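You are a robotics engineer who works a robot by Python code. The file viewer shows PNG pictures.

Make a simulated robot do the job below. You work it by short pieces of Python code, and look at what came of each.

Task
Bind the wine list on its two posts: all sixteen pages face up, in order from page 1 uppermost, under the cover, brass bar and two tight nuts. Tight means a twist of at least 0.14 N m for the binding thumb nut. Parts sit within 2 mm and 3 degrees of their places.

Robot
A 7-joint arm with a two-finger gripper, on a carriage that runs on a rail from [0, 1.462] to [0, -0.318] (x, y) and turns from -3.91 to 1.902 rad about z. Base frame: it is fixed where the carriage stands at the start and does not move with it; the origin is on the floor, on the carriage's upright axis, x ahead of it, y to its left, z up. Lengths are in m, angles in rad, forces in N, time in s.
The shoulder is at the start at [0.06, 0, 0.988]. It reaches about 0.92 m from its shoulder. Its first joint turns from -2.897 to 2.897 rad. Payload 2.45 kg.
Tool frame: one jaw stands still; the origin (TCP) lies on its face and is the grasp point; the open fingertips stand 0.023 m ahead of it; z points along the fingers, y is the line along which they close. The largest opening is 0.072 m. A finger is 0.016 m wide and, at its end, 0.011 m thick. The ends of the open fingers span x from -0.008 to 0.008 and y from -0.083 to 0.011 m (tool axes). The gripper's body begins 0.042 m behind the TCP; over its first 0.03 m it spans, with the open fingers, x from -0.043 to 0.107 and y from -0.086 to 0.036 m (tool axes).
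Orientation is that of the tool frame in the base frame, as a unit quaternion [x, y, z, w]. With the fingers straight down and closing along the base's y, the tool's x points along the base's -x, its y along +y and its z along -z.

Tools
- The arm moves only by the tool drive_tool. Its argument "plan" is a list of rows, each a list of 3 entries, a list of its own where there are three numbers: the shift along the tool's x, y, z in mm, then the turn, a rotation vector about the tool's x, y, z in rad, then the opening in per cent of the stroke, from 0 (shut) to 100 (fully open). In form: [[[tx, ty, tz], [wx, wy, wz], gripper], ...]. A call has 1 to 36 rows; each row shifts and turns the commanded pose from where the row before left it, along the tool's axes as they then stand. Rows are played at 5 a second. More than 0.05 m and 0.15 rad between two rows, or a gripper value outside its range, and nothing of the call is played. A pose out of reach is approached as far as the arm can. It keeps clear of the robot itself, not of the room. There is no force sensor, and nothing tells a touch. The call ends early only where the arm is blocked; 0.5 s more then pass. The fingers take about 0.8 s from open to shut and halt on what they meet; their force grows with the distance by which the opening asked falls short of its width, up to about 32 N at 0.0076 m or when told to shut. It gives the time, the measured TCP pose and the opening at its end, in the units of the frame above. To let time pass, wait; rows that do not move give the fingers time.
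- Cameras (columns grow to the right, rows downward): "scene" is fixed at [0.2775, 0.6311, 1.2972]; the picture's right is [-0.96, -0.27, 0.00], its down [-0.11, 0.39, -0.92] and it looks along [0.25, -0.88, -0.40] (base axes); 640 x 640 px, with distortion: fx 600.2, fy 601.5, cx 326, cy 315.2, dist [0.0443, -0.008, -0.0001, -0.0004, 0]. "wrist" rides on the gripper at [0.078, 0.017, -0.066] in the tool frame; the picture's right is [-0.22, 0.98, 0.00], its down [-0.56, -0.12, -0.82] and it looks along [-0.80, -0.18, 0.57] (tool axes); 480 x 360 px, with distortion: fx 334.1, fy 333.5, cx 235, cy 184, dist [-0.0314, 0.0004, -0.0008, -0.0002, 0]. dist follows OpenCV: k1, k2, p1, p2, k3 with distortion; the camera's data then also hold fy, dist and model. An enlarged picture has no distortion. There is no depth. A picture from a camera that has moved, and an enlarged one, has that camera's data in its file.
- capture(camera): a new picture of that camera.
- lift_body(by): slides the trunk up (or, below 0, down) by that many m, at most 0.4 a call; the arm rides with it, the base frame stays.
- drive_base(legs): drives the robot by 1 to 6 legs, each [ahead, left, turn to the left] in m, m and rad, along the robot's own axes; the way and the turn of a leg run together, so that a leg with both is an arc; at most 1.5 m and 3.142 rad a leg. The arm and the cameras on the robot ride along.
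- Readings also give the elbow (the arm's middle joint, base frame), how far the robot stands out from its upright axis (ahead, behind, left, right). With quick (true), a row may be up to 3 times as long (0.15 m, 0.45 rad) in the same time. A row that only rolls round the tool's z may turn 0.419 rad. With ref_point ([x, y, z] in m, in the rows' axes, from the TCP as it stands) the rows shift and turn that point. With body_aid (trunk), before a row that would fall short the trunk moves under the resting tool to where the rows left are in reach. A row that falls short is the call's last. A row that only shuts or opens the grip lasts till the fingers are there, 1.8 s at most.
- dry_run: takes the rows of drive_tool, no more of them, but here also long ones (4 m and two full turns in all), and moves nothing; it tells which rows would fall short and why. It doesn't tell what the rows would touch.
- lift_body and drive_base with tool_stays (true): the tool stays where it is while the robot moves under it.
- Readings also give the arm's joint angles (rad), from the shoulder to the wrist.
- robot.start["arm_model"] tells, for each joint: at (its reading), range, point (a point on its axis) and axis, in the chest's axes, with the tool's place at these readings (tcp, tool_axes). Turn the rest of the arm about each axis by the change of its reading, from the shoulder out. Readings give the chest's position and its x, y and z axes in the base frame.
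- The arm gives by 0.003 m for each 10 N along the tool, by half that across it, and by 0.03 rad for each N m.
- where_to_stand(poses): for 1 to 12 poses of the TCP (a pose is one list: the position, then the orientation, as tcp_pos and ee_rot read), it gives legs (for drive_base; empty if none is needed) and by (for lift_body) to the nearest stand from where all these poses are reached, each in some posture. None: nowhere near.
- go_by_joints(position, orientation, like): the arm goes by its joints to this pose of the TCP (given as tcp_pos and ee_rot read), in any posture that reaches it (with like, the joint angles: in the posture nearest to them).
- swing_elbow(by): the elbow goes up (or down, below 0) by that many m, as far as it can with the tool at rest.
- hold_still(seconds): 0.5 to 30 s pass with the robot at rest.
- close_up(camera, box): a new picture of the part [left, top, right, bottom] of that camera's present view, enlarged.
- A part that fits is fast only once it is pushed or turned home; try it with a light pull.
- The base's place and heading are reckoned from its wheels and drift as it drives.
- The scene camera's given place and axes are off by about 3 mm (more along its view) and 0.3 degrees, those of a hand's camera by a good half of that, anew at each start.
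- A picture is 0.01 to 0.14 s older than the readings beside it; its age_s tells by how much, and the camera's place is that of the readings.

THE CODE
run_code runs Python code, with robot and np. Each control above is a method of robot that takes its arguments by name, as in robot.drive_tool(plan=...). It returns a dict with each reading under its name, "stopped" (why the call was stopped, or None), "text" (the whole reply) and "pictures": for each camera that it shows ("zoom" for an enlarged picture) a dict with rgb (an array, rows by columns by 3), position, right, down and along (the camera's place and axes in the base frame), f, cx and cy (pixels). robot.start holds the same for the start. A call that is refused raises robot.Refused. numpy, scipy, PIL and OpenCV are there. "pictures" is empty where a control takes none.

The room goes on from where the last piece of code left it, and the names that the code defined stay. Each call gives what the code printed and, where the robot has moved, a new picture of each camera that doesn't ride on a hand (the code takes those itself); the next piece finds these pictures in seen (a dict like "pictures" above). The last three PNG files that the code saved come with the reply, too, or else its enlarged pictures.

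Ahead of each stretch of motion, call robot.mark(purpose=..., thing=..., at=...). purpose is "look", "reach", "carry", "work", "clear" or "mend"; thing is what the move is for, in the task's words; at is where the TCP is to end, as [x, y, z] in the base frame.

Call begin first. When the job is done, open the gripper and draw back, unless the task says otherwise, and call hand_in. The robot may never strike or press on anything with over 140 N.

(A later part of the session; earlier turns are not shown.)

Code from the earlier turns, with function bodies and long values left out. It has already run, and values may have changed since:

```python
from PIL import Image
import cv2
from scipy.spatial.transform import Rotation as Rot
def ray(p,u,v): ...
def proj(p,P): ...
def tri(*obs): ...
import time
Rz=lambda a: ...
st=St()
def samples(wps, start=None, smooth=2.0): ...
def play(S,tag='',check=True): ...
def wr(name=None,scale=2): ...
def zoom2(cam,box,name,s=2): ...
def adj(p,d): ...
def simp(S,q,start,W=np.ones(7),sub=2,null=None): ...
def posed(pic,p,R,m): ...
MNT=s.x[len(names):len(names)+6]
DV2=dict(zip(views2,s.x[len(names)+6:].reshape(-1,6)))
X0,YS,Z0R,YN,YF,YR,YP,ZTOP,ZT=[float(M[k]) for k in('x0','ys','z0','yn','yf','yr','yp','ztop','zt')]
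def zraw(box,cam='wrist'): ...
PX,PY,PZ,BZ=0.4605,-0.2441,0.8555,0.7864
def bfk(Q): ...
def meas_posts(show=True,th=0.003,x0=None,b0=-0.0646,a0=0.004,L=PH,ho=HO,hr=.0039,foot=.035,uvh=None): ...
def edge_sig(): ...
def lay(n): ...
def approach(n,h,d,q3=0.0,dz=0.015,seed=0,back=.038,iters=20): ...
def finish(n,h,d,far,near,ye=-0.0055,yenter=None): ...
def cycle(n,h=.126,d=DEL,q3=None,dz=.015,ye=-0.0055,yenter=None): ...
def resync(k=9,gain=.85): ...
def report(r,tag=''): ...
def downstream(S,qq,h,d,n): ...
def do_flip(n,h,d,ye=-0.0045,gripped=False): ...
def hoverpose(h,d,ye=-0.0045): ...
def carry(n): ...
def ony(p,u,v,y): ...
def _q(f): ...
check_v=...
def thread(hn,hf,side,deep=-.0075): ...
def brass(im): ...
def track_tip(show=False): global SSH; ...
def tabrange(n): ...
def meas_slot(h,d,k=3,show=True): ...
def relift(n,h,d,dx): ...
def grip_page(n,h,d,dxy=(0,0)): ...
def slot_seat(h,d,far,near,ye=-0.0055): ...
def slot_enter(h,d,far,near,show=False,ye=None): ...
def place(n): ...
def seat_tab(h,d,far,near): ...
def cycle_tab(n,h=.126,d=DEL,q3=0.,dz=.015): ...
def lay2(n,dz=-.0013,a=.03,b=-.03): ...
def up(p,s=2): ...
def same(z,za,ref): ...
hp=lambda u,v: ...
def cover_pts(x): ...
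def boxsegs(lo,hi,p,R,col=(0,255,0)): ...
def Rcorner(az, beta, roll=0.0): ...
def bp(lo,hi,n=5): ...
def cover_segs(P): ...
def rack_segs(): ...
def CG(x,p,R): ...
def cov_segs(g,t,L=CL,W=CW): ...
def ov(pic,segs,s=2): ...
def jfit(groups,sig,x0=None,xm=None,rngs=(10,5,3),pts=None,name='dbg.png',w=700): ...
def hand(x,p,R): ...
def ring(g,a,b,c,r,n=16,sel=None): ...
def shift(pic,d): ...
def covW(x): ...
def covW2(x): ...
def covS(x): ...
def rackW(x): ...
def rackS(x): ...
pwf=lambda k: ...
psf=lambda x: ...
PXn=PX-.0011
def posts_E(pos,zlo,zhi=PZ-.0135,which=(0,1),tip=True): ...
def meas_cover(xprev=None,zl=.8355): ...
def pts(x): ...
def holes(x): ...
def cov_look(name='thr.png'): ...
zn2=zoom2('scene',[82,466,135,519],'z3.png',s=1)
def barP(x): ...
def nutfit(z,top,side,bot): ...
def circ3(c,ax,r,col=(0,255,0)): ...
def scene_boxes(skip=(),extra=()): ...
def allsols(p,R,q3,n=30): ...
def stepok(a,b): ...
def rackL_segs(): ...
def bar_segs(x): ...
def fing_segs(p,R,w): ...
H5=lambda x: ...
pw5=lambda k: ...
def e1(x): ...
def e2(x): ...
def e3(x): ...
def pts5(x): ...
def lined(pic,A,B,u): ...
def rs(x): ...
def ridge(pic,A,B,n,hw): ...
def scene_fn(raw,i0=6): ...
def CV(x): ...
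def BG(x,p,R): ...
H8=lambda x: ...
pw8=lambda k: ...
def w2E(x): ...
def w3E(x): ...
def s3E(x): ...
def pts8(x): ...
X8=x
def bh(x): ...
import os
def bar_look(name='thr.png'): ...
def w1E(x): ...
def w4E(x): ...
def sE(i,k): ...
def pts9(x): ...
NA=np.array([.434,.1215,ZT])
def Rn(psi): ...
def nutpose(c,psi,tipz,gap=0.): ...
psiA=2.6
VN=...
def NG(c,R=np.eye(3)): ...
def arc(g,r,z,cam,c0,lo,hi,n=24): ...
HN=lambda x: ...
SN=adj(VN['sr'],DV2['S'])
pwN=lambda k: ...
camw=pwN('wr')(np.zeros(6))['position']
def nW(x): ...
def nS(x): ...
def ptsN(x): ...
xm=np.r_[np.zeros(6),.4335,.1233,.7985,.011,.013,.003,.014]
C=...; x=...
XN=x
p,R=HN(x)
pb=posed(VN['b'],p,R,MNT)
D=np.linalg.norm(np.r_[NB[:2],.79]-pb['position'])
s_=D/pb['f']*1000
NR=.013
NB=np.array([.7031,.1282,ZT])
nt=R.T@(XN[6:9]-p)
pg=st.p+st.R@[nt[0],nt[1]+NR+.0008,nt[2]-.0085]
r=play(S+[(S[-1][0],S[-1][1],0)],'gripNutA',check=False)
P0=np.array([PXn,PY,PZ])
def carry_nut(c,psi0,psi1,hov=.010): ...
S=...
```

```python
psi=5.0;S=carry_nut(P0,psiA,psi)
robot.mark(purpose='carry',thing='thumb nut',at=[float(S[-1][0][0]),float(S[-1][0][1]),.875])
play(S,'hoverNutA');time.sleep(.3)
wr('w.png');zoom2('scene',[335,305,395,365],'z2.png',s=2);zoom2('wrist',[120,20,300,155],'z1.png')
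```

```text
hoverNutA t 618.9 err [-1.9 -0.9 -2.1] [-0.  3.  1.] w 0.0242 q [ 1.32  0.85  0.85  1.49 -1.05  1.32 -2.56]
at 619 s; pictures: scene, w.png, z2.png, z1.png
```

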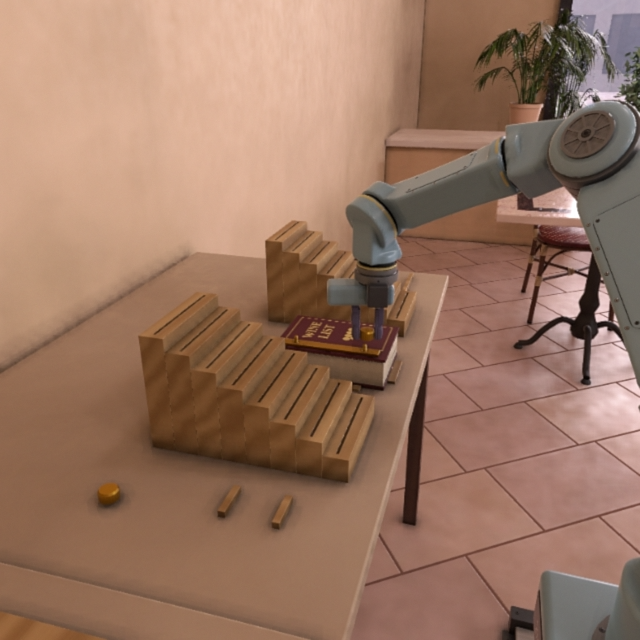

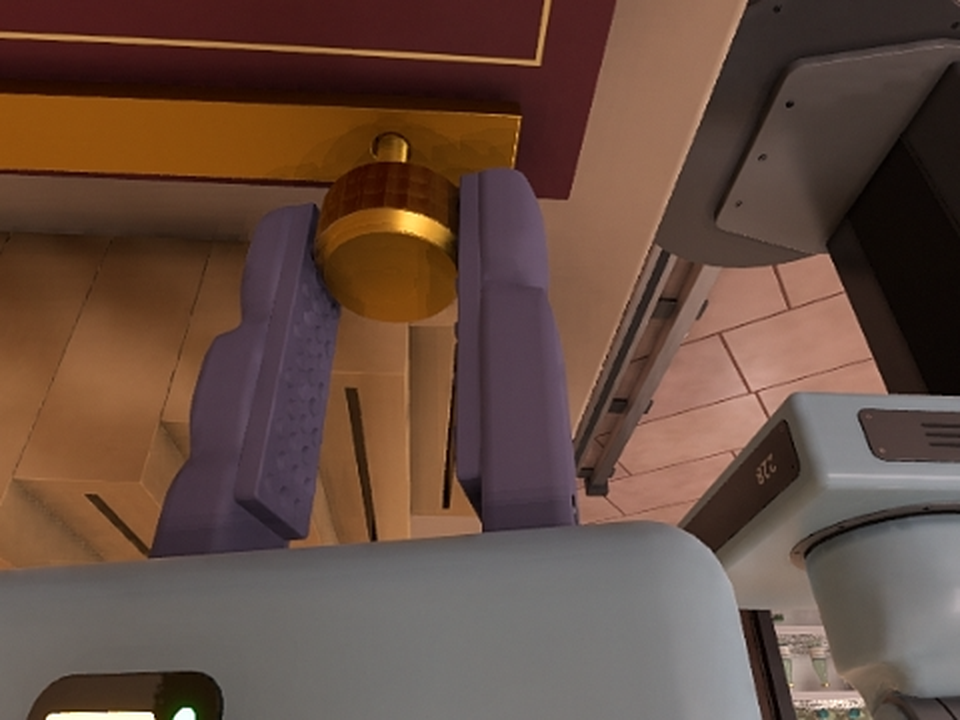

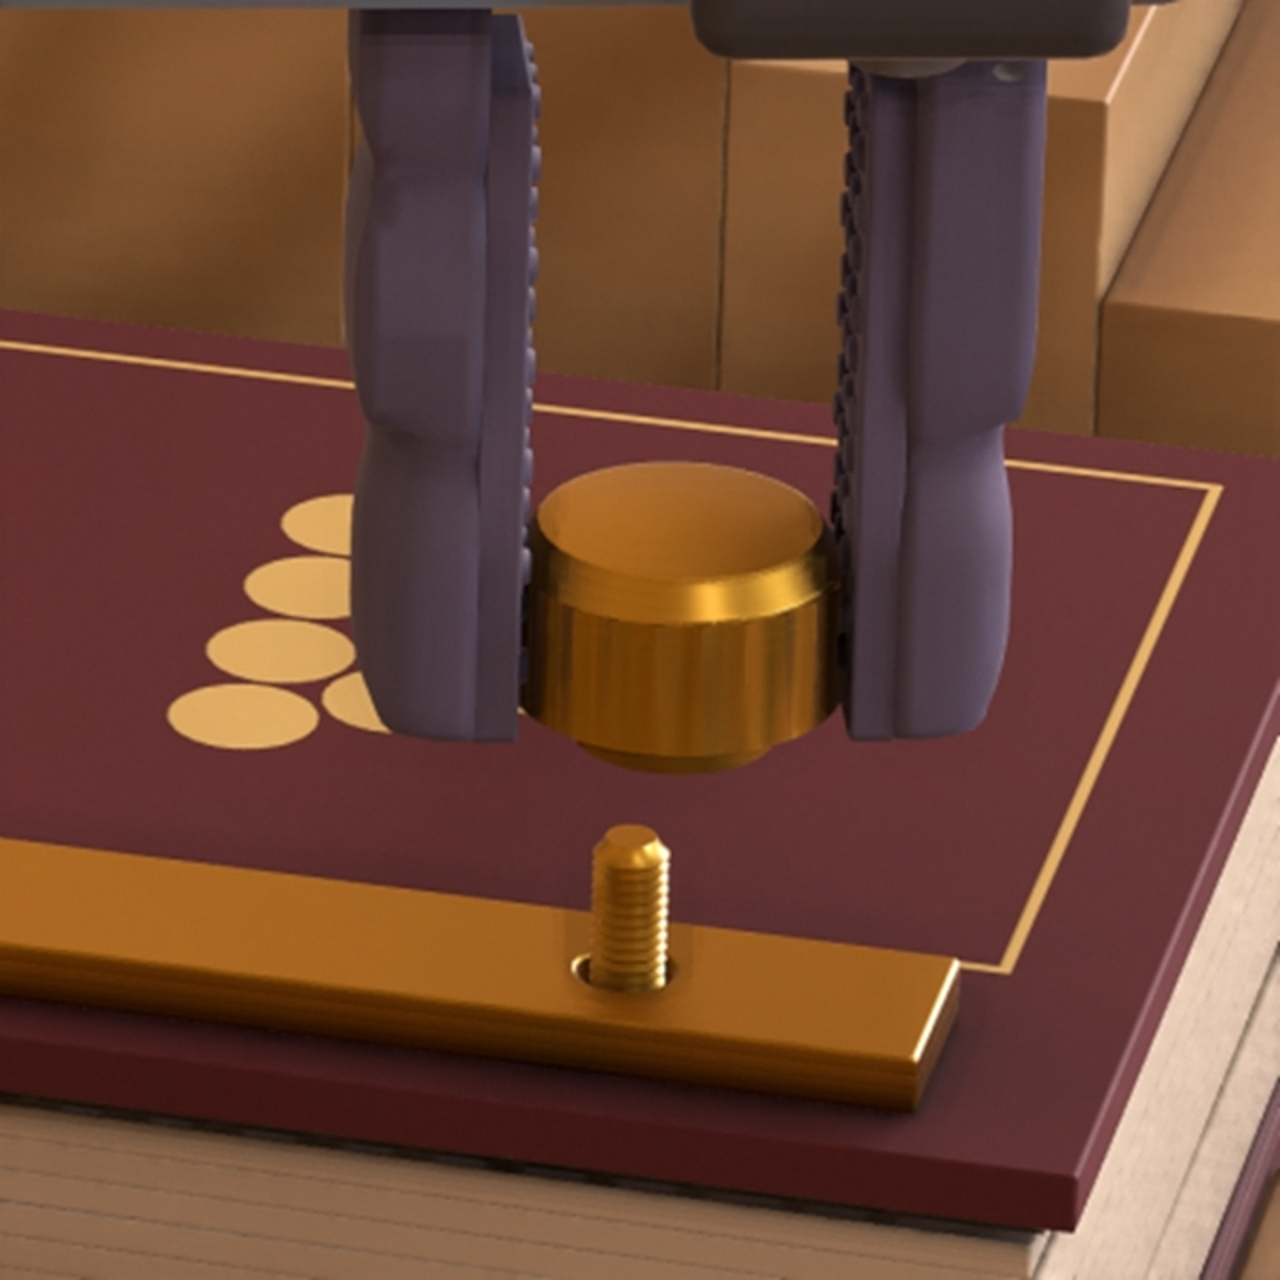

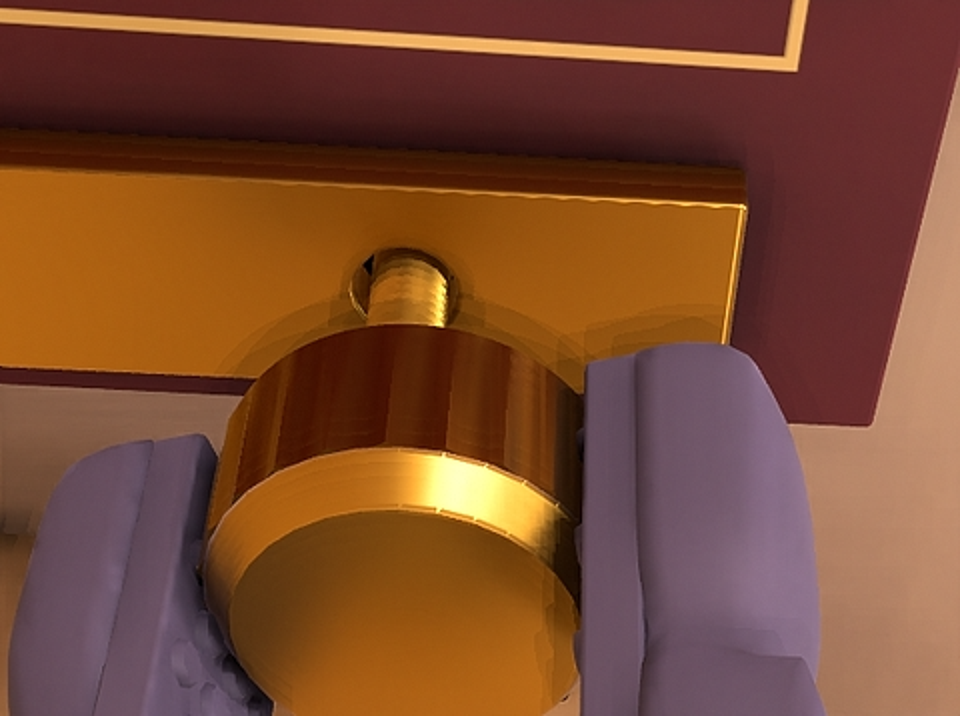

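```python
def meas_nut(i,uvs,sbox,uvw,xprev=None,show=True):
    V=dict(p=st.p.copy(),R=st.R.copy(),w1=zraw([120,60,300,195]),w2=zraw([60,0,330,110]),s=zraw(sbox,'scene'))
    H=lambda x:hand(x,V['p'],V['R']);pw=lambda k:(lambda x:posed(V[k],*H(x),MNT));ps=scene_fn(V['s']);c0=np.array([PXn+.12*i,PY,PZ])
    def NGt(x):
        p,R=H(x);Rr=R@Rot.from_rotvec([x[22],x[23],0]).as_matrix();Rw=Rr@np.diag([1,-1,-1.])@(V['R']@np.diag([1,-1,-1.])).T
        return NG(p+R@(np.array([0,-.0127,.0085])+x[19:22]),Rw)
    camw=pw('w1')(np.zeros(6))['position'];sp=np.array(V['s']['position']);rt,rb,ch,kb=XN[9:13]
    def nW(x):
        g=NGt(x);return arc(g,rt,0,camw,c0,2.2,3.2)+arc(g,rb,-ch,camw,c0,0,.8)+arc(g,rb,-kb,camw,c0,0,.8)+arc(g,rt,0,camw,c0,0,.8)
    def nS(x):
        g=NGt(x);c=CV(x);sg=1-2*i;pic=ps(x)
        E=arc(g,rt,0,sp,c0,1.9,3.2)+arc(g,rt,0,sp,c0,0,1.0)+arc(g,rb,-ch,sp,c0,0,.9)+arc(g,rb,-kb,sp,c0,.75,1.1,n=36)+arc(g,x[24],-x[25],sp,c0,0,1.0)
        E+=posts_E(sp,.846,PZ-.003,which=(i,))
        return E+(ridge(pic,c(x[16],-.03),c(x[16],-.06),8,x[18]) if i==0 else ridge(pic,c(x[17],-.035),c(x[17],-.06),8,x[18]))
    def cW(x):
        c=CV(x);pic=pw('w2')(x)
        if i==0:return ridge(pic,c(-.022,x[14]),c(.03,x[14]),14,x[18])+ridge(pic,c(x[16],-.020),c(x[16],-.024),3,x[18])+[(c(-.038,.011),c(-.038,-.022),10,0)]
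        return ridge(pic,c(.095,x[14]),c(.142,x[14]),14,x[18])+ridge(pic,c(x[17],-.020),c(x[17],-.024),3,x[18])+[(c(.158,.011),c(.158,-.022),10,0)]
    def pts(x):
        g=NGt(x);c=CV(x);pf=posed(full,*H(x),MNT)
        return np.r_[(proj(ps(x),g(0,0,0))[0]-uvs)/3,(proj(pf,c(x[16+i],x[14]))[0]-uvw)/1.]
    full=wr()
    xm=np.r_[np.zeros(6),X8[6:19],0,0,0,0,0,.008,.018]
    sig=np.r_[[.003]*3,[.004]*3,[.0003]*3,.001,[.0002]*2,.001,.0002,[.0002]*4,.00005,.0015,.0003,.001,.01,.004,.0003,.0004]
    x,C,info=jfit([(V['w1'],pw('w1'),nW,1,.8),(V['w2'],pw('w2'),cW,.7,.5),(V['s'],ps,nS,.8,.6)],sig,xprev,xm,rngs=(9,4,3),pts=pts,w=640)
    f=lambda x:NGt(x)(0,0,-x[25])-c0
    J=np.array([(f(x+1e-6*e)-f(x))/1e-6 for e in np.eye(len(x))]).T
    print('hand',(x[:6]*1000).round(1),'scene',((x[6:10]-xm[6:10])*1000).round(2),'nut',(x[19:]*1000).round(2),info)
    print('nut bottom - tip',(f(x)*1000).round(2),(np.sqrt(np.diag(J@C@J.T))*1000).round(2),'axis',(NGt(x)(0,0,1)-NGt(x)(0,0,0)).round(4))
    return f(x),x
dN,XN1=meas_nut(0,np.array(hp(680,521)),[335,305,395,365],np.array(hp(540,63)))
```

```text
hand [-1.5 -2.1 -2.1 -0.8 -3.9 -5.2] scene [-0.08 -0.02 -0.07  0.2 ] nut [ 0.44  0.78 -0.09 -7.21 -0.78  7.98 17.94] {(1, 0): (14, 0.1, 0.1), (1, 1): (14, -0.1, 0.1), (1, 2): (3, 0.5, 0.0), (1, 3): (3, 0.4, 0.0), (1, 4): (10, -0.4, 0.3), (2, 36): (4, -0.0, 0.0), (2, 37): (8, 0.2, 0.1), (2, 38): (3, 0.0, 0.0), (2, 39): (8, -0.3, 0.1), (2, 40): (8, 0.2, 0.1)}
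nut bottom - tip [-2.42 -2.96  8.13] [0.11 0.26 0.2 ] axis [0.0033 0.0021 1.    ]
at 619 s; pictures: dbg.png
```

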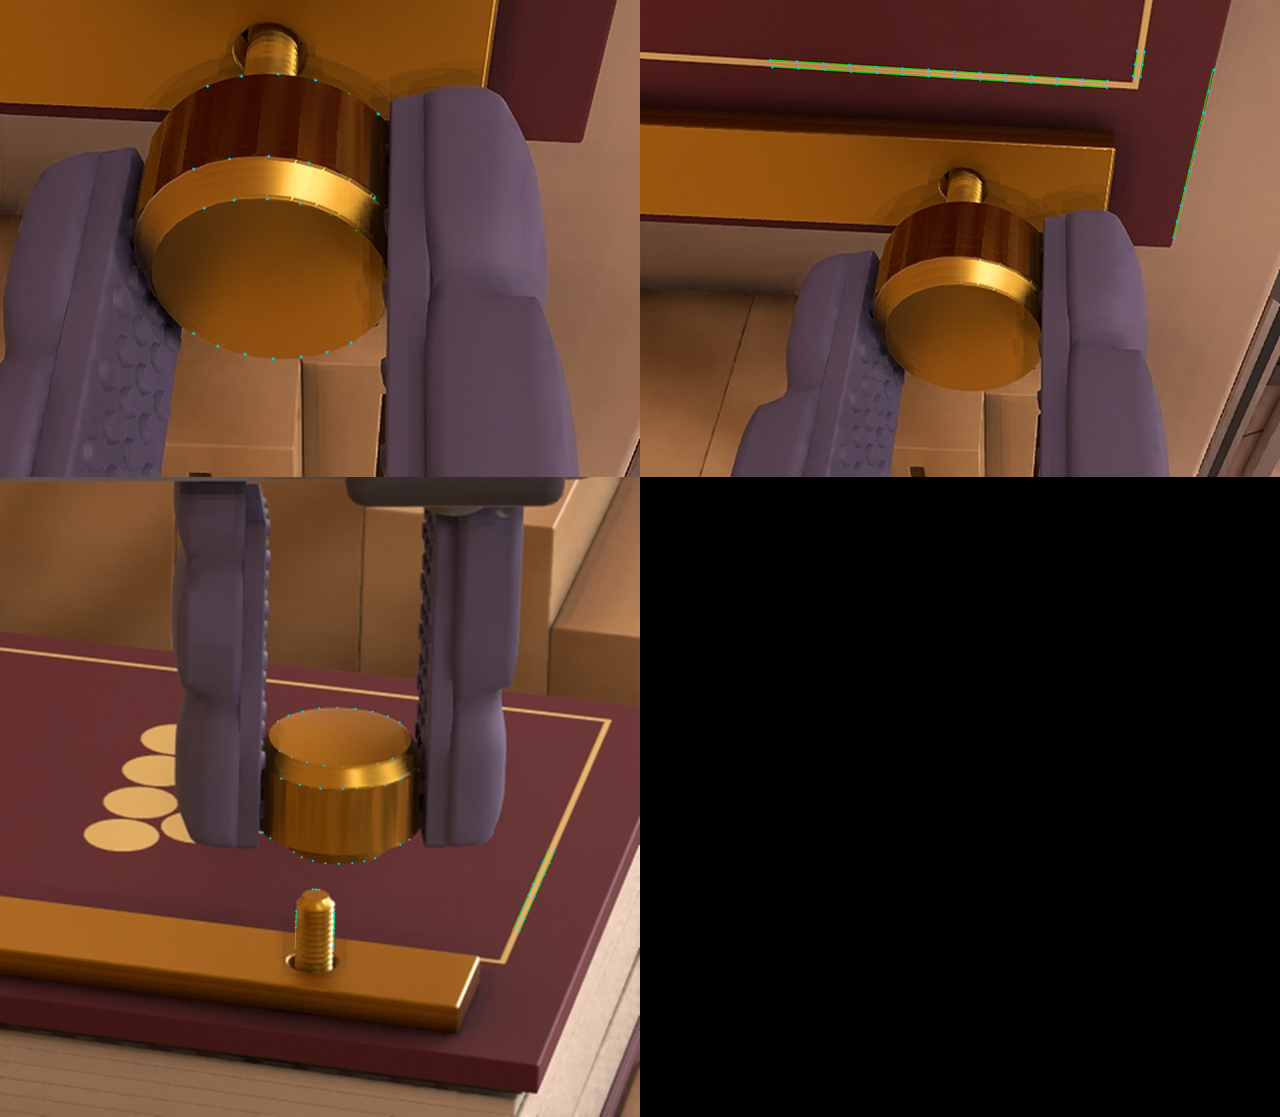

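```python
p1=st.p-dN+[.0001,.0002,0];z=dN[2]
r=play([(p1+[0,0,a],st.R,0) for a in (z*.6,z*.3,.0008,-.0012,-.003)],'onPost',check=False);time.sleep(.3)
NC=np.array([0,-.0127,.0085])+XN1[19:22];pseat=p1.copy()
def nut_look(box,name='z2.png'):
    a=zraw(box,'scene');w=zraw([120,60,300,195])['rgb'];Image.fromarray(np.hstack([a['rgb'],cv2.resize(w,(858,640))[:,100:740]])).save(name);return a
BOX0=[340,318,393,371]
a=nut_look(BOX0)
```

```text
onPost t 620.2 err [-2.3 -2.4 -1.3] [ 1.  2. -1.] w 0.0242 q [ 1.31  0.86  0.85  1.5  -1.06  1.29 -2.54]
at 620 s; pictures: scene, z2.png
```

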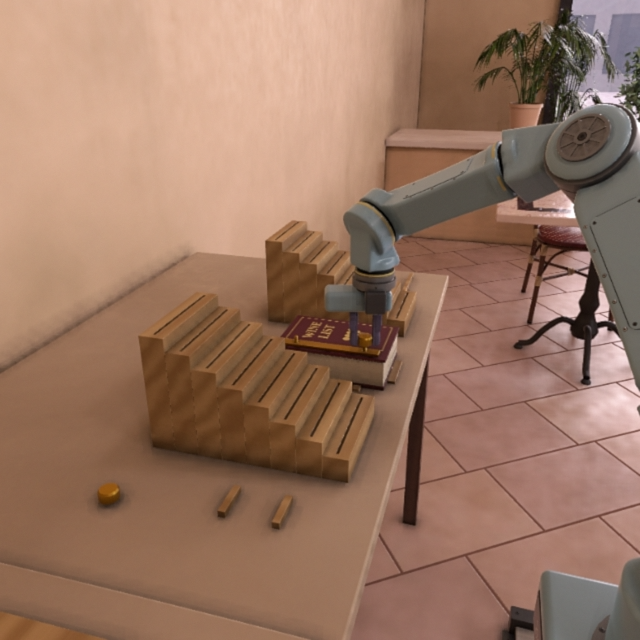

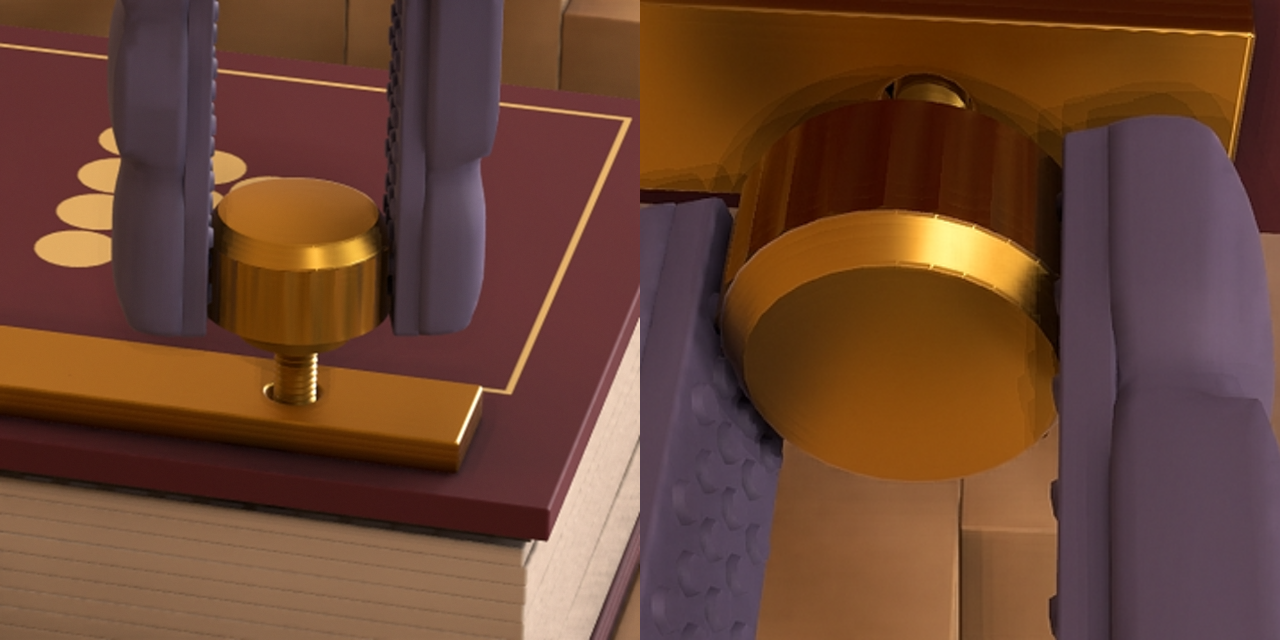

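```python
def nut_state(i,uv,box=None):
    V=dict(p=st.p.copy(),R=st.R.copy(),s=zraw(box,'scene'));xs=np.r_[np.zeros(6),XN1[6:10]];ps=scene_fn(V['s'])(xs);sp=np.array(V['s']['position']);c0=np.array([PXn+.12*i,PY,PZ]);rt,rb,ch,kb=XN[9:13]
    def nS(x):
        g=NG(c0+[x[0],0,x[1]+.01794]);return arc(g,rt,0,sp,c0,2.0,3.2)+arc(g,rt,0,sp,c0,0,1.0)+arc(g,rb,-ch,sp,c0,0,.9)+arc(g,.008,-.01794,sp,c0,0,.9)
    x,C,info=jfit([(V['s'],lambda x:ps,nS,.8,.6)],[.002,.01],None,None,rngs=(9,4,3),pts=lambda x:(proj(ps,c0+[x[0],0,x[1]+.01794])[0]-uv)/3,w=640,name='dbg0.png')
    os.remove('dbg0.png');print('nut dx %.2f  depth %.2f'%(x[0]*1000,-x[1]*1000));return x
nut_state(0,(300,211),BOX0)
ww=dict(p=st.p.copy(),R=st.R.copy(),w2=zraw([60,0,330,110]),w1=zraw([120,60,300,195]))
```

```text
nut dx 0.28  depth 2.06
at 620 s; pictures: 1043_zoom.png, 1044_zoom.png, 1045_zoom.png
```

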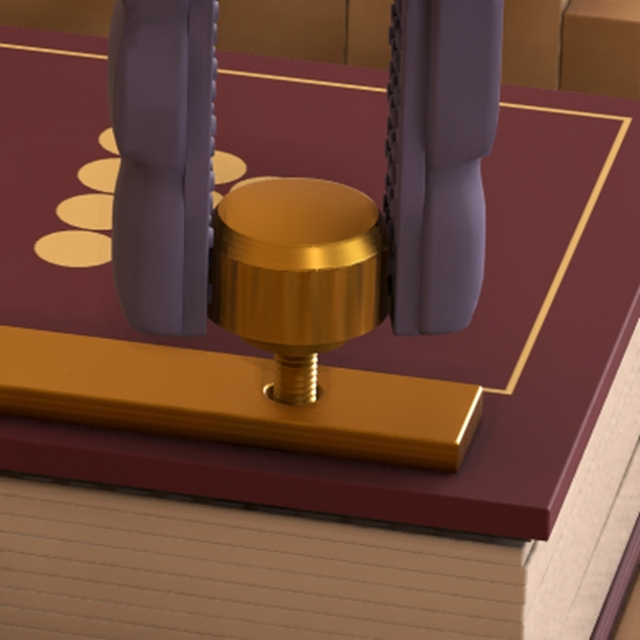

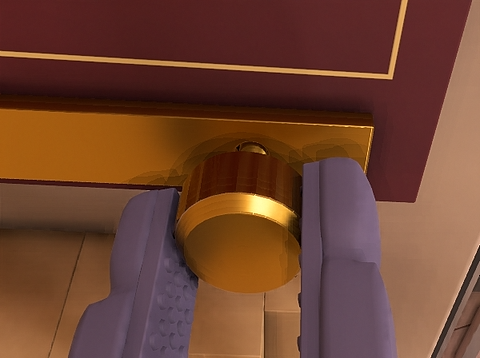

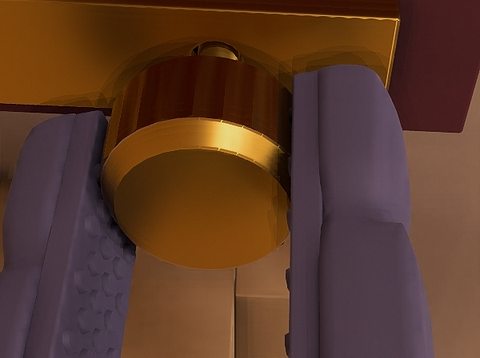

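```python
_pE=posts_E
def meas_nut2(i,uvs,sbox,uvw):
    global posts_E
    posts_E=lambda *a,**k:[]
    try: return meas_nut(i,uvs,sbox,uvw)
    finally: posts_E=_pE
pw_=posed(wr(),st.p+XN1[:3],Rot.from_rotvec(XN1[3:6]).as_matrix()@st.R,MNT)
uvw=np.array([60+392/480*270,0])+0;zz=ww['w2']
# frame corner seen at (391,76) of the enlarged picture
o_,d_=ray(zz,391,76);uvw=proj(dict(wr(),position=zz['position'],right=zz['right'],down=zz['down'],along=zz['along']),o_+.1*d_)[0];print(uvw)
dN2,XN2=meas_nut2(0,np.array([300,211]),BOX0,uvw)
```

```text
[279.9737  38.0534]
hand [-1.2 -1.9 -0.7 -0.4  1.4 -2.6] scene [ 0.13  0.07 -0.12 -0.18] nut [ 0.32  0.75  0.08 -5.8  -1.45  8.   17.91] {(1, 0): (14, 0.1, 0.1), (1, 1): (14, -0.2, 0.1), (1, 2): (3, 0.0, 0.0), (1, 3): (3, -0.1, 0.0), (2, 36): (8, -0.2, 0.0), (2, 37): (8, 0.3, 0.1)}
nut bottom - tip [ 0.25  0.66 -1.81] [0.23 0.29 0.27] axis [0.0073 0.0007 1.    ]
at 620 s; pictures: dbg.png
```

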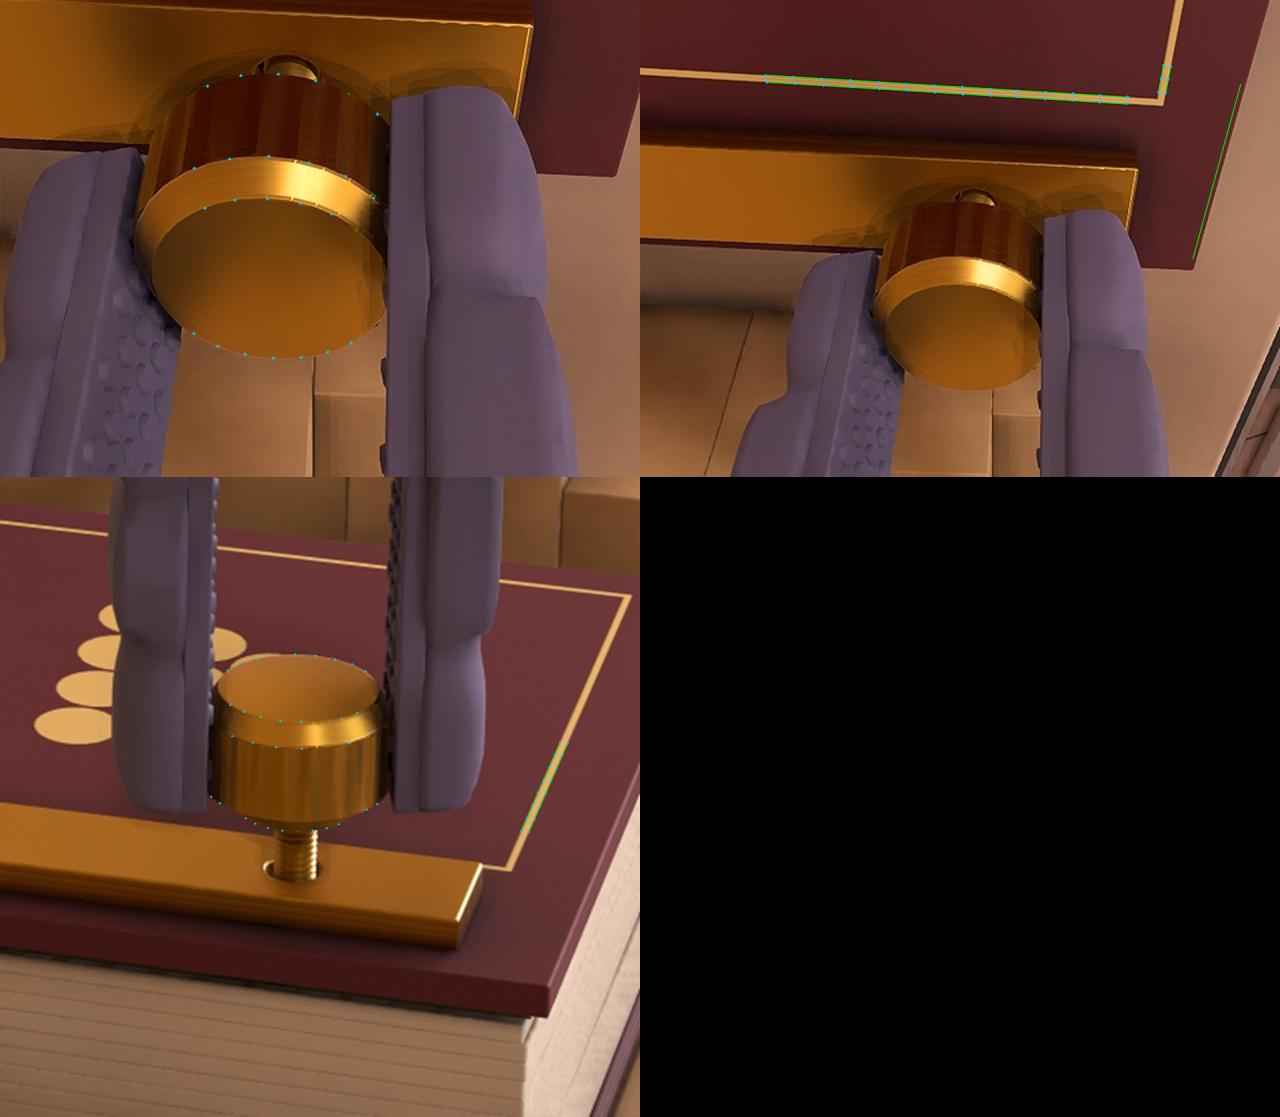

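```python
p1=st.p.copy()
r=play([(p1+[0,-.0002,-a],st.R,0) for a in (.001,.002)],'press',check=False);time.sleep(.25)
x=nut_state(0,(300,215),BOX0);a=nut_look(BOX0)
```

```text
press t 620.7 err [-2.2 -1.6  0. ] [-0.  3. -1.] w 0.0242 q [ 1.31  0.86  0.84  1.5  -1.06  1.29 -2.53] 
nut dx 0.60  depth 3.32
at 621 s; pictures: scene, z2.png
```

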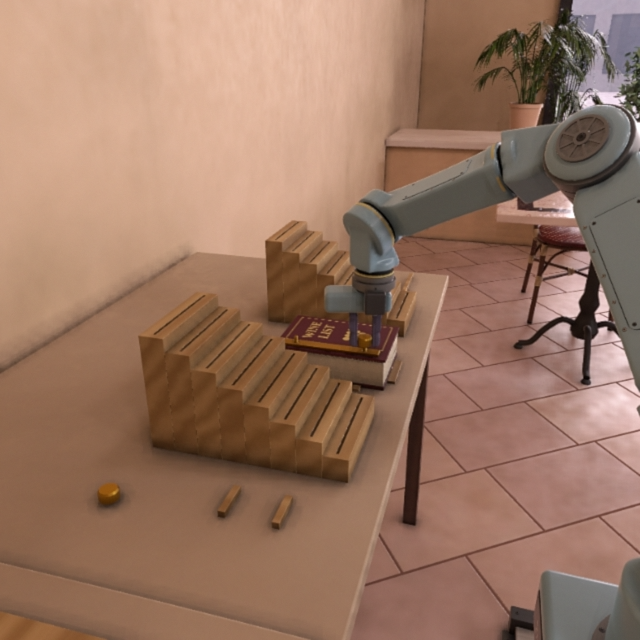

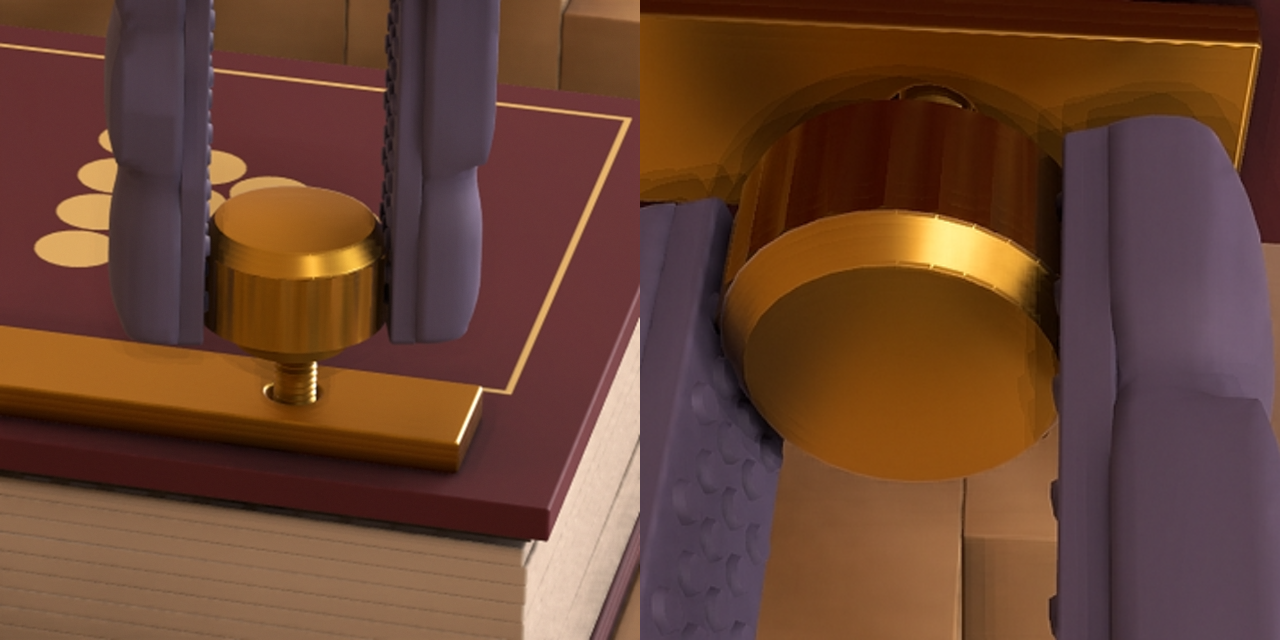

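```python
p1=st.p.copy()
r=play([(p1+[0,0,-.0015],st.R,0)],'press',check=False);time.sleep(.25)
x=nut_state(0,(297,222),BOX0)
a=nut_look(BOX0)
```

```text
press t 621.2 err [-2.9 -1.1  0.9] [-0.  3.  1.] w 0.0242 q [ 1.31  0.86  0.84  1.5  -1.06  1.29 -2.53] 
nut dx -0.01  depth 4.04
at 621 s; pictures: scene, z2.png
```

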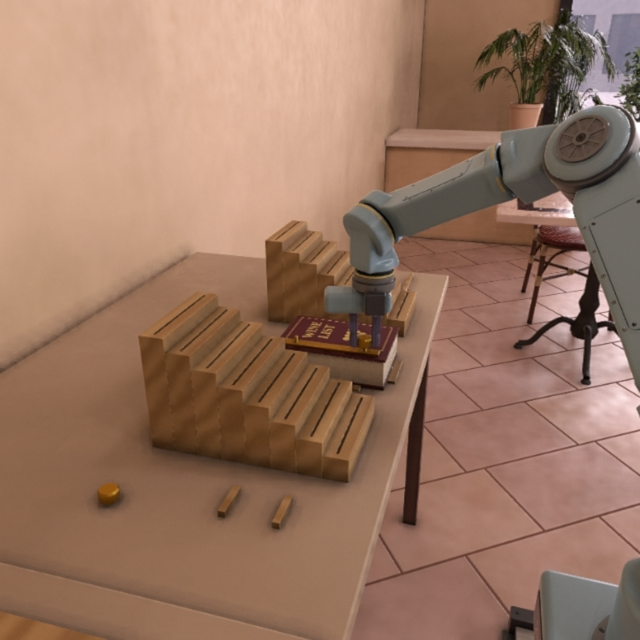

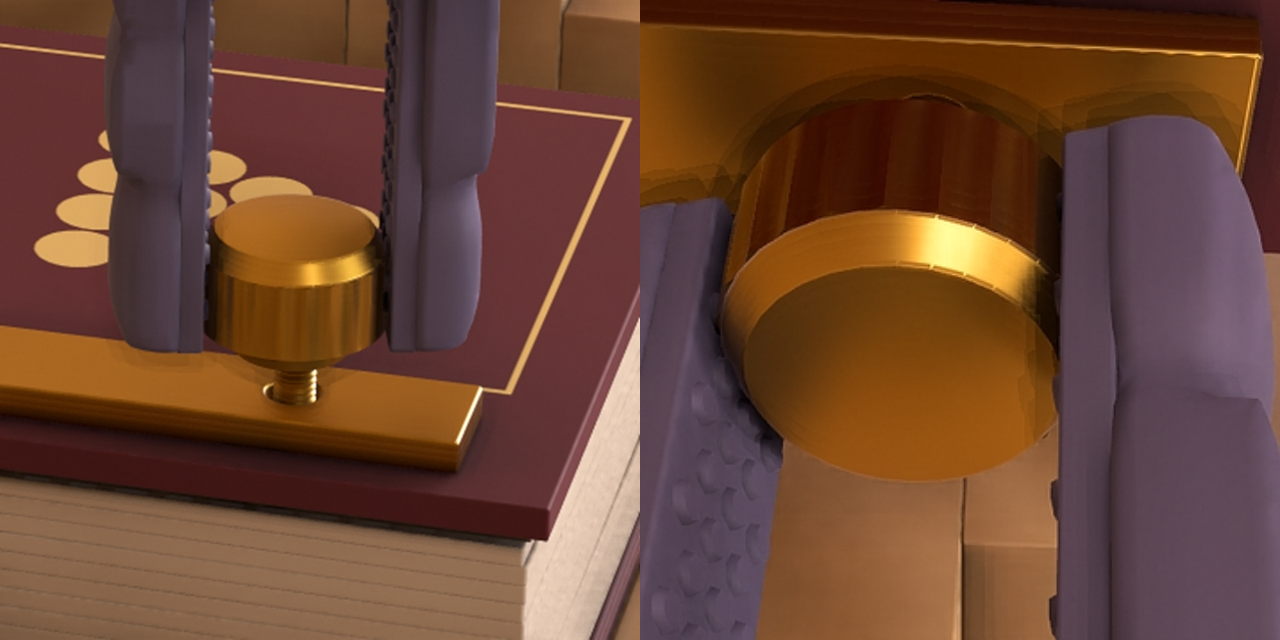

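```python
def top_edge(a,u0=296,v0=150,v1=260):
    g=a['rgb'].astype(float);col=g[v0:v1,u0-8:u0+9].mean(1);return col
p1=st.p.copy()
r=play([(p1+[0,0,-a],st.R,0) for a in(.002,.004)],'press',check=False);time.sleep(.25)
x=nut_state(0,(296,253),BOX0)
a=nut_look(BOX0)
```

```text
press t 621.8 err [-2.2 -1.6  1.6] [-2.  1.  1.] w 0.0242 q [ 1.31  0.87  0.84  1.51 -1.06  1.28 -2.53] 
nut dx 0.47  depth 8.38
at 622 s; pictures: scene, z2.png
```

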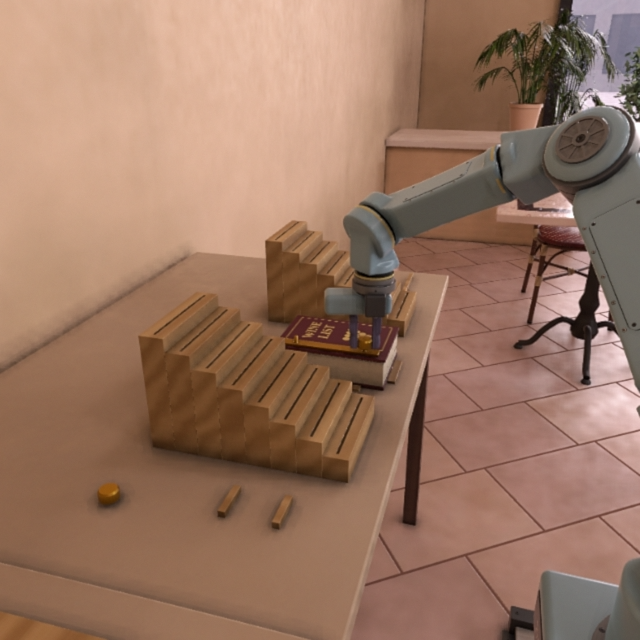

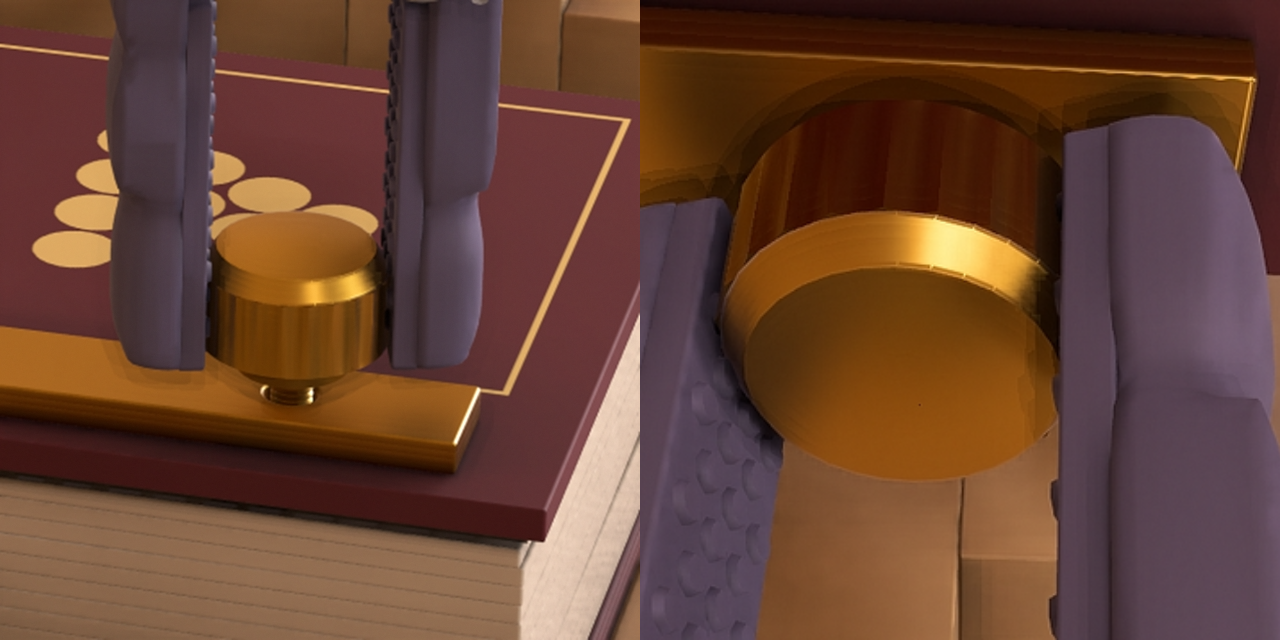

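```python
def spin(angles,g=0,tag='turn',ref=None,dz=None,skip=('post0','post1'),thr=.012,run=True):
    ref=NC*[1,1,0] if ref is None else ref;rows=[];S=[];p,R=st.p.copy(),st.R.copy()
    for k,a in enumerate(angles):
        d=0 if dz is None else dz[k];gg=g[k] if hasattr(g,'__len__') else g
        c=p+R@ref+d*R[:,2];R=R@Rz(a);p=c-R@ref;S.append((p,R,gg));rows.append([[0,0,float(d*1000)],[0,0,float(a)],float(gg)])
    q=check_v(S,skip=skip,thr=thr,tag=tag);assert st.margin>.02 and min(v[0] for k,v in st.worst.items() if k not in('fix','mov'))>.004
    if not run:return q
    r=robot.drive_tool(plan=rows,ref_point=[float(a) for a in ref]);st.p,st.R,st.g=S[-1];report(r,tag)
    if r['stopped']:print(r['text']);raise RuntimeError('stopped')
    return r
robot.mark(purpose='work',thing='thumb nut',at=[float(a) for a in st.p])
r=spin([.15]+[.3]*9+[.2,.09]);time.sleep(.25)
a=nut_look(BOX0)
```

```text
turn 12 rows q [ 0.94  0.75  0.25  1.46 -0.51  1.12  0.34] lim j7 0.63 |j6|min 1.12 vmax 0.29 {'fix': (11, 'stack', 0), 'mov': (11, 'stack', 0)}
Traceback (most recent call last):
  File "code160", line 12, in <module>
    r=spin([.15]+[.3]*9+[.2,.09]);time.sleep(.25)
  File "code160", line 8, in spin
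    r=robot.drive_tool(plan=rows,ref_point=[float(a) for a in ref]);st.p,st.R,st.g=S[-1];report(r,tag)
Refused: row 2 steps farther than a row can; nothing moved
at 622 s; pictures: scene
```

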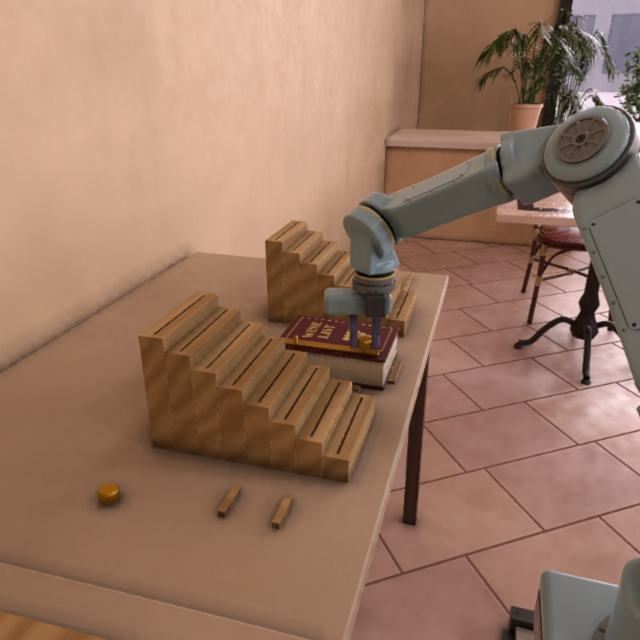

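```python
n_=21
r=spin([.1]+[.148]*20+[.08],dz=[.00005]*22);time.sleep(.25)
a=nut_look(BOX0)
```

```text
turn 22 rows q [ 0.94  0.75  0.25  1.46 -0.51  1.12  0.34] lim j7 0.58 |j6|min 1.12 vmax 0.14 {'fix': (10, 'stack', 21), 'mov': (10, 'stack', 21)}
turn t 626.6 err [-1.5 -2.5  0.7] [-3.  2.  5.] w 0.0242 q [ 0.95  0.75  0.26  1.45 -0.52  1.13  0.34]
at 627 s; pictures: scene, z2.png
```

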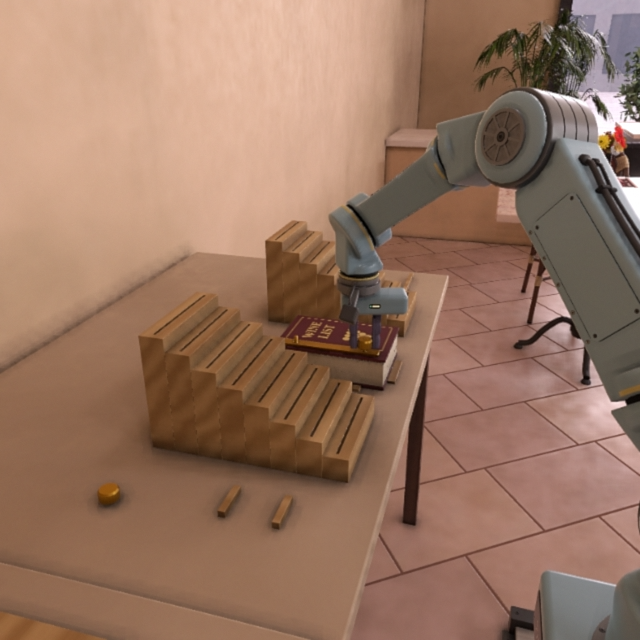

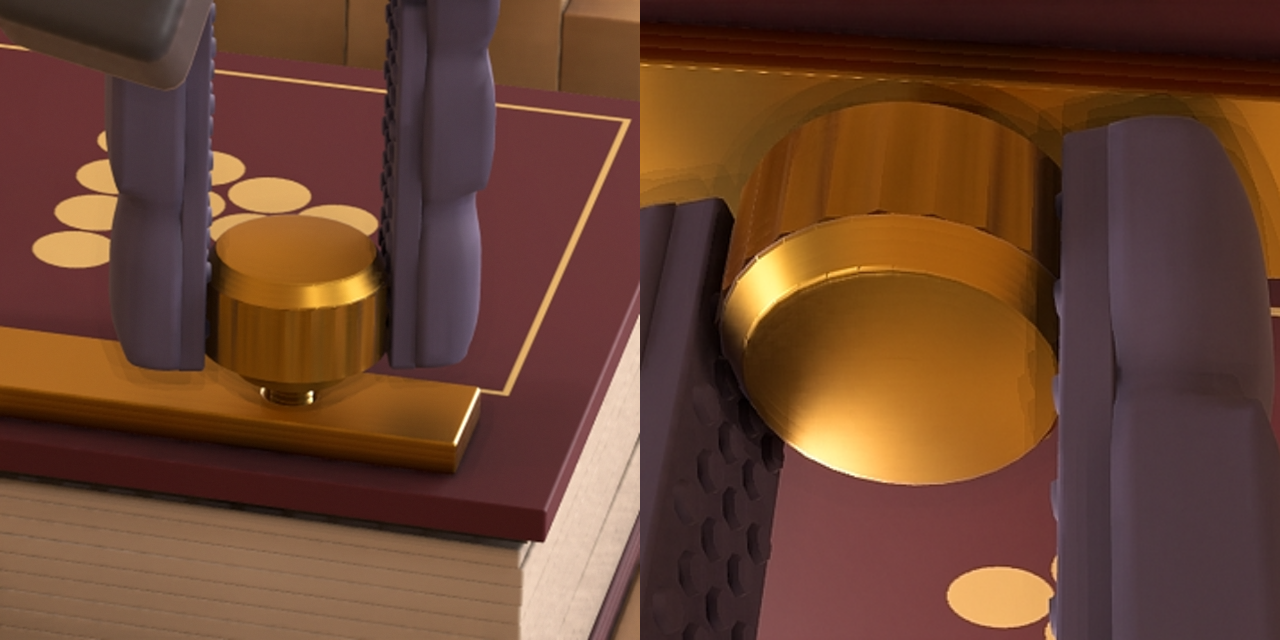

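```python
def qnow():return np.array(st.last['joint angles'])
def simspin(total,ref,q=None,start=None,step=.148):
    n=int(np.ceil(abs(total)/step));p,R=(st.p,st.R) if start is None else start;S=[];c=p+R@ref
    for k in range(1,n+1):
        Rk=R@Rz(total*k/n);S.append((c-Rk@ref,Rk,0))
    return simp(S,qnow() if q is None else q,(p,R)),S
def room(sign,ref,lim=2.88):
    Q,S=simspin(sign*6.8,ref);i=np.argmax(sign*Q[:,6]>lim);return 6.8*i/len(Q)
def stroke(total,g=0,feed=.001/(2*np.pi),extra=0.,tag='stroke'):
    n=int(np.ceil(total/.148+.5));w=np.ones(n);w[0]=w[-1]=.75;a=total*w/w.sum();dz=a*feed+extra/n
    for i in range(0,n,36):r=spin(list(a[i:i+36]),g=g,dz=list(dz[i:i+36]),tag=tag)
    return r
GAP=.004
def rewind(maxang=9,up=0.,dzback=0.,g=0):
    p0=st.p.copy();play([(p0+st.R@[0,.0008,-up*.3],st.R,47),(p0+st.R@[0,GAP+.001,-up],st.R,50)],'open',check=False)
    ref=NC*[1,1,0]-[0,GAP+.001,0];tot=min(room(-1,ref),maxang);n=int(np.ceil(tot/.42+1));w=np.ones(n);w[0]=w[-1]=.5;a=-tot*w/w.sum()
    Q,S=simspin(-tot,ref);check_v([(s[0],s[1],50) for s in S],skip=('post0','post1'),thr=.012,tag='back');assert st.margin>.02 and min(v[0] for k,v in st.worst.items() if k not in('fix','mov'))>.003
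    r=robot.drive_tool(plan=[[[0,0,0],[0,0,float(x)],50.] for x in a],ref_point=[float(x) for x in ref],quick=True);st.p,st.R,st.g=S[-1][0],S[-1][1],50;report(r,'back')
    if r['stopped']:print(r['text']);raise RuntimeError('stopped')
    return tot
def reclose(g=0,dz=0.,lat=(0,0)):
    p1=st.p+st.R@[0,-(GAP+.001)+.0003,dz]+[lat[0],lat[1],0];r=play([(p1,st.R,42),(p1,st.R,g)],'close',check=False);assert .023<r['gripper_width']<.027
    NC[1]=-.0122
t1=room(1,NC*[1,1,0]);print('room',t1)
stroke(t1,extra=-.002);time.sleep(.2)
a=nut_look(BOX0,'z1.png');TURN=3.14+t1
tot=rewind();time.sleep(.2)
a=nut_look(BOX0,'z2.png')
```

```text
room 2.9565217391304346
stroke 21 rows q [ 0.52  0.77 -0.51  1.5   0.11  1.15  2.78] lim j7 0.22 |j6|min 1.12 vmax 0.12 {'fix': (10, 'stack', 0), 'mov': (10, 'stack', 0)}
stroke t 631.1 err [-2.1 -0.3  0.6] [4. 2. 3.] w 0.0242 q [ 0.54  0.77 -0.48  1.5   0.09  1.15  2.79] 
open t 632.4 err [-1.6 -0.7 -1. ] [5. 1. 3.] w 0.0358 q [ 0.54  0.76 -0.48  1.51  0.09  1.14  2.78] 
back 43 rows q [ 1.34  0.89  0.9   1.5  -1.11  1.31 -2.78] lim j7 0.23 |j6|min 1.13 vmax 0.15 {'fix': (11, 'stack', 0), 'mov': (11, 'stack', 0)}
back t 636.3 err [-1.8 -0.5 -1.3] [2. 3. 5.] w 0.0358 q [ 1.38  0.94  0.99  1.5  -1.22  1.37 -2.76]
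at 636 s; pictures: scene, z1.png, z2.png
```

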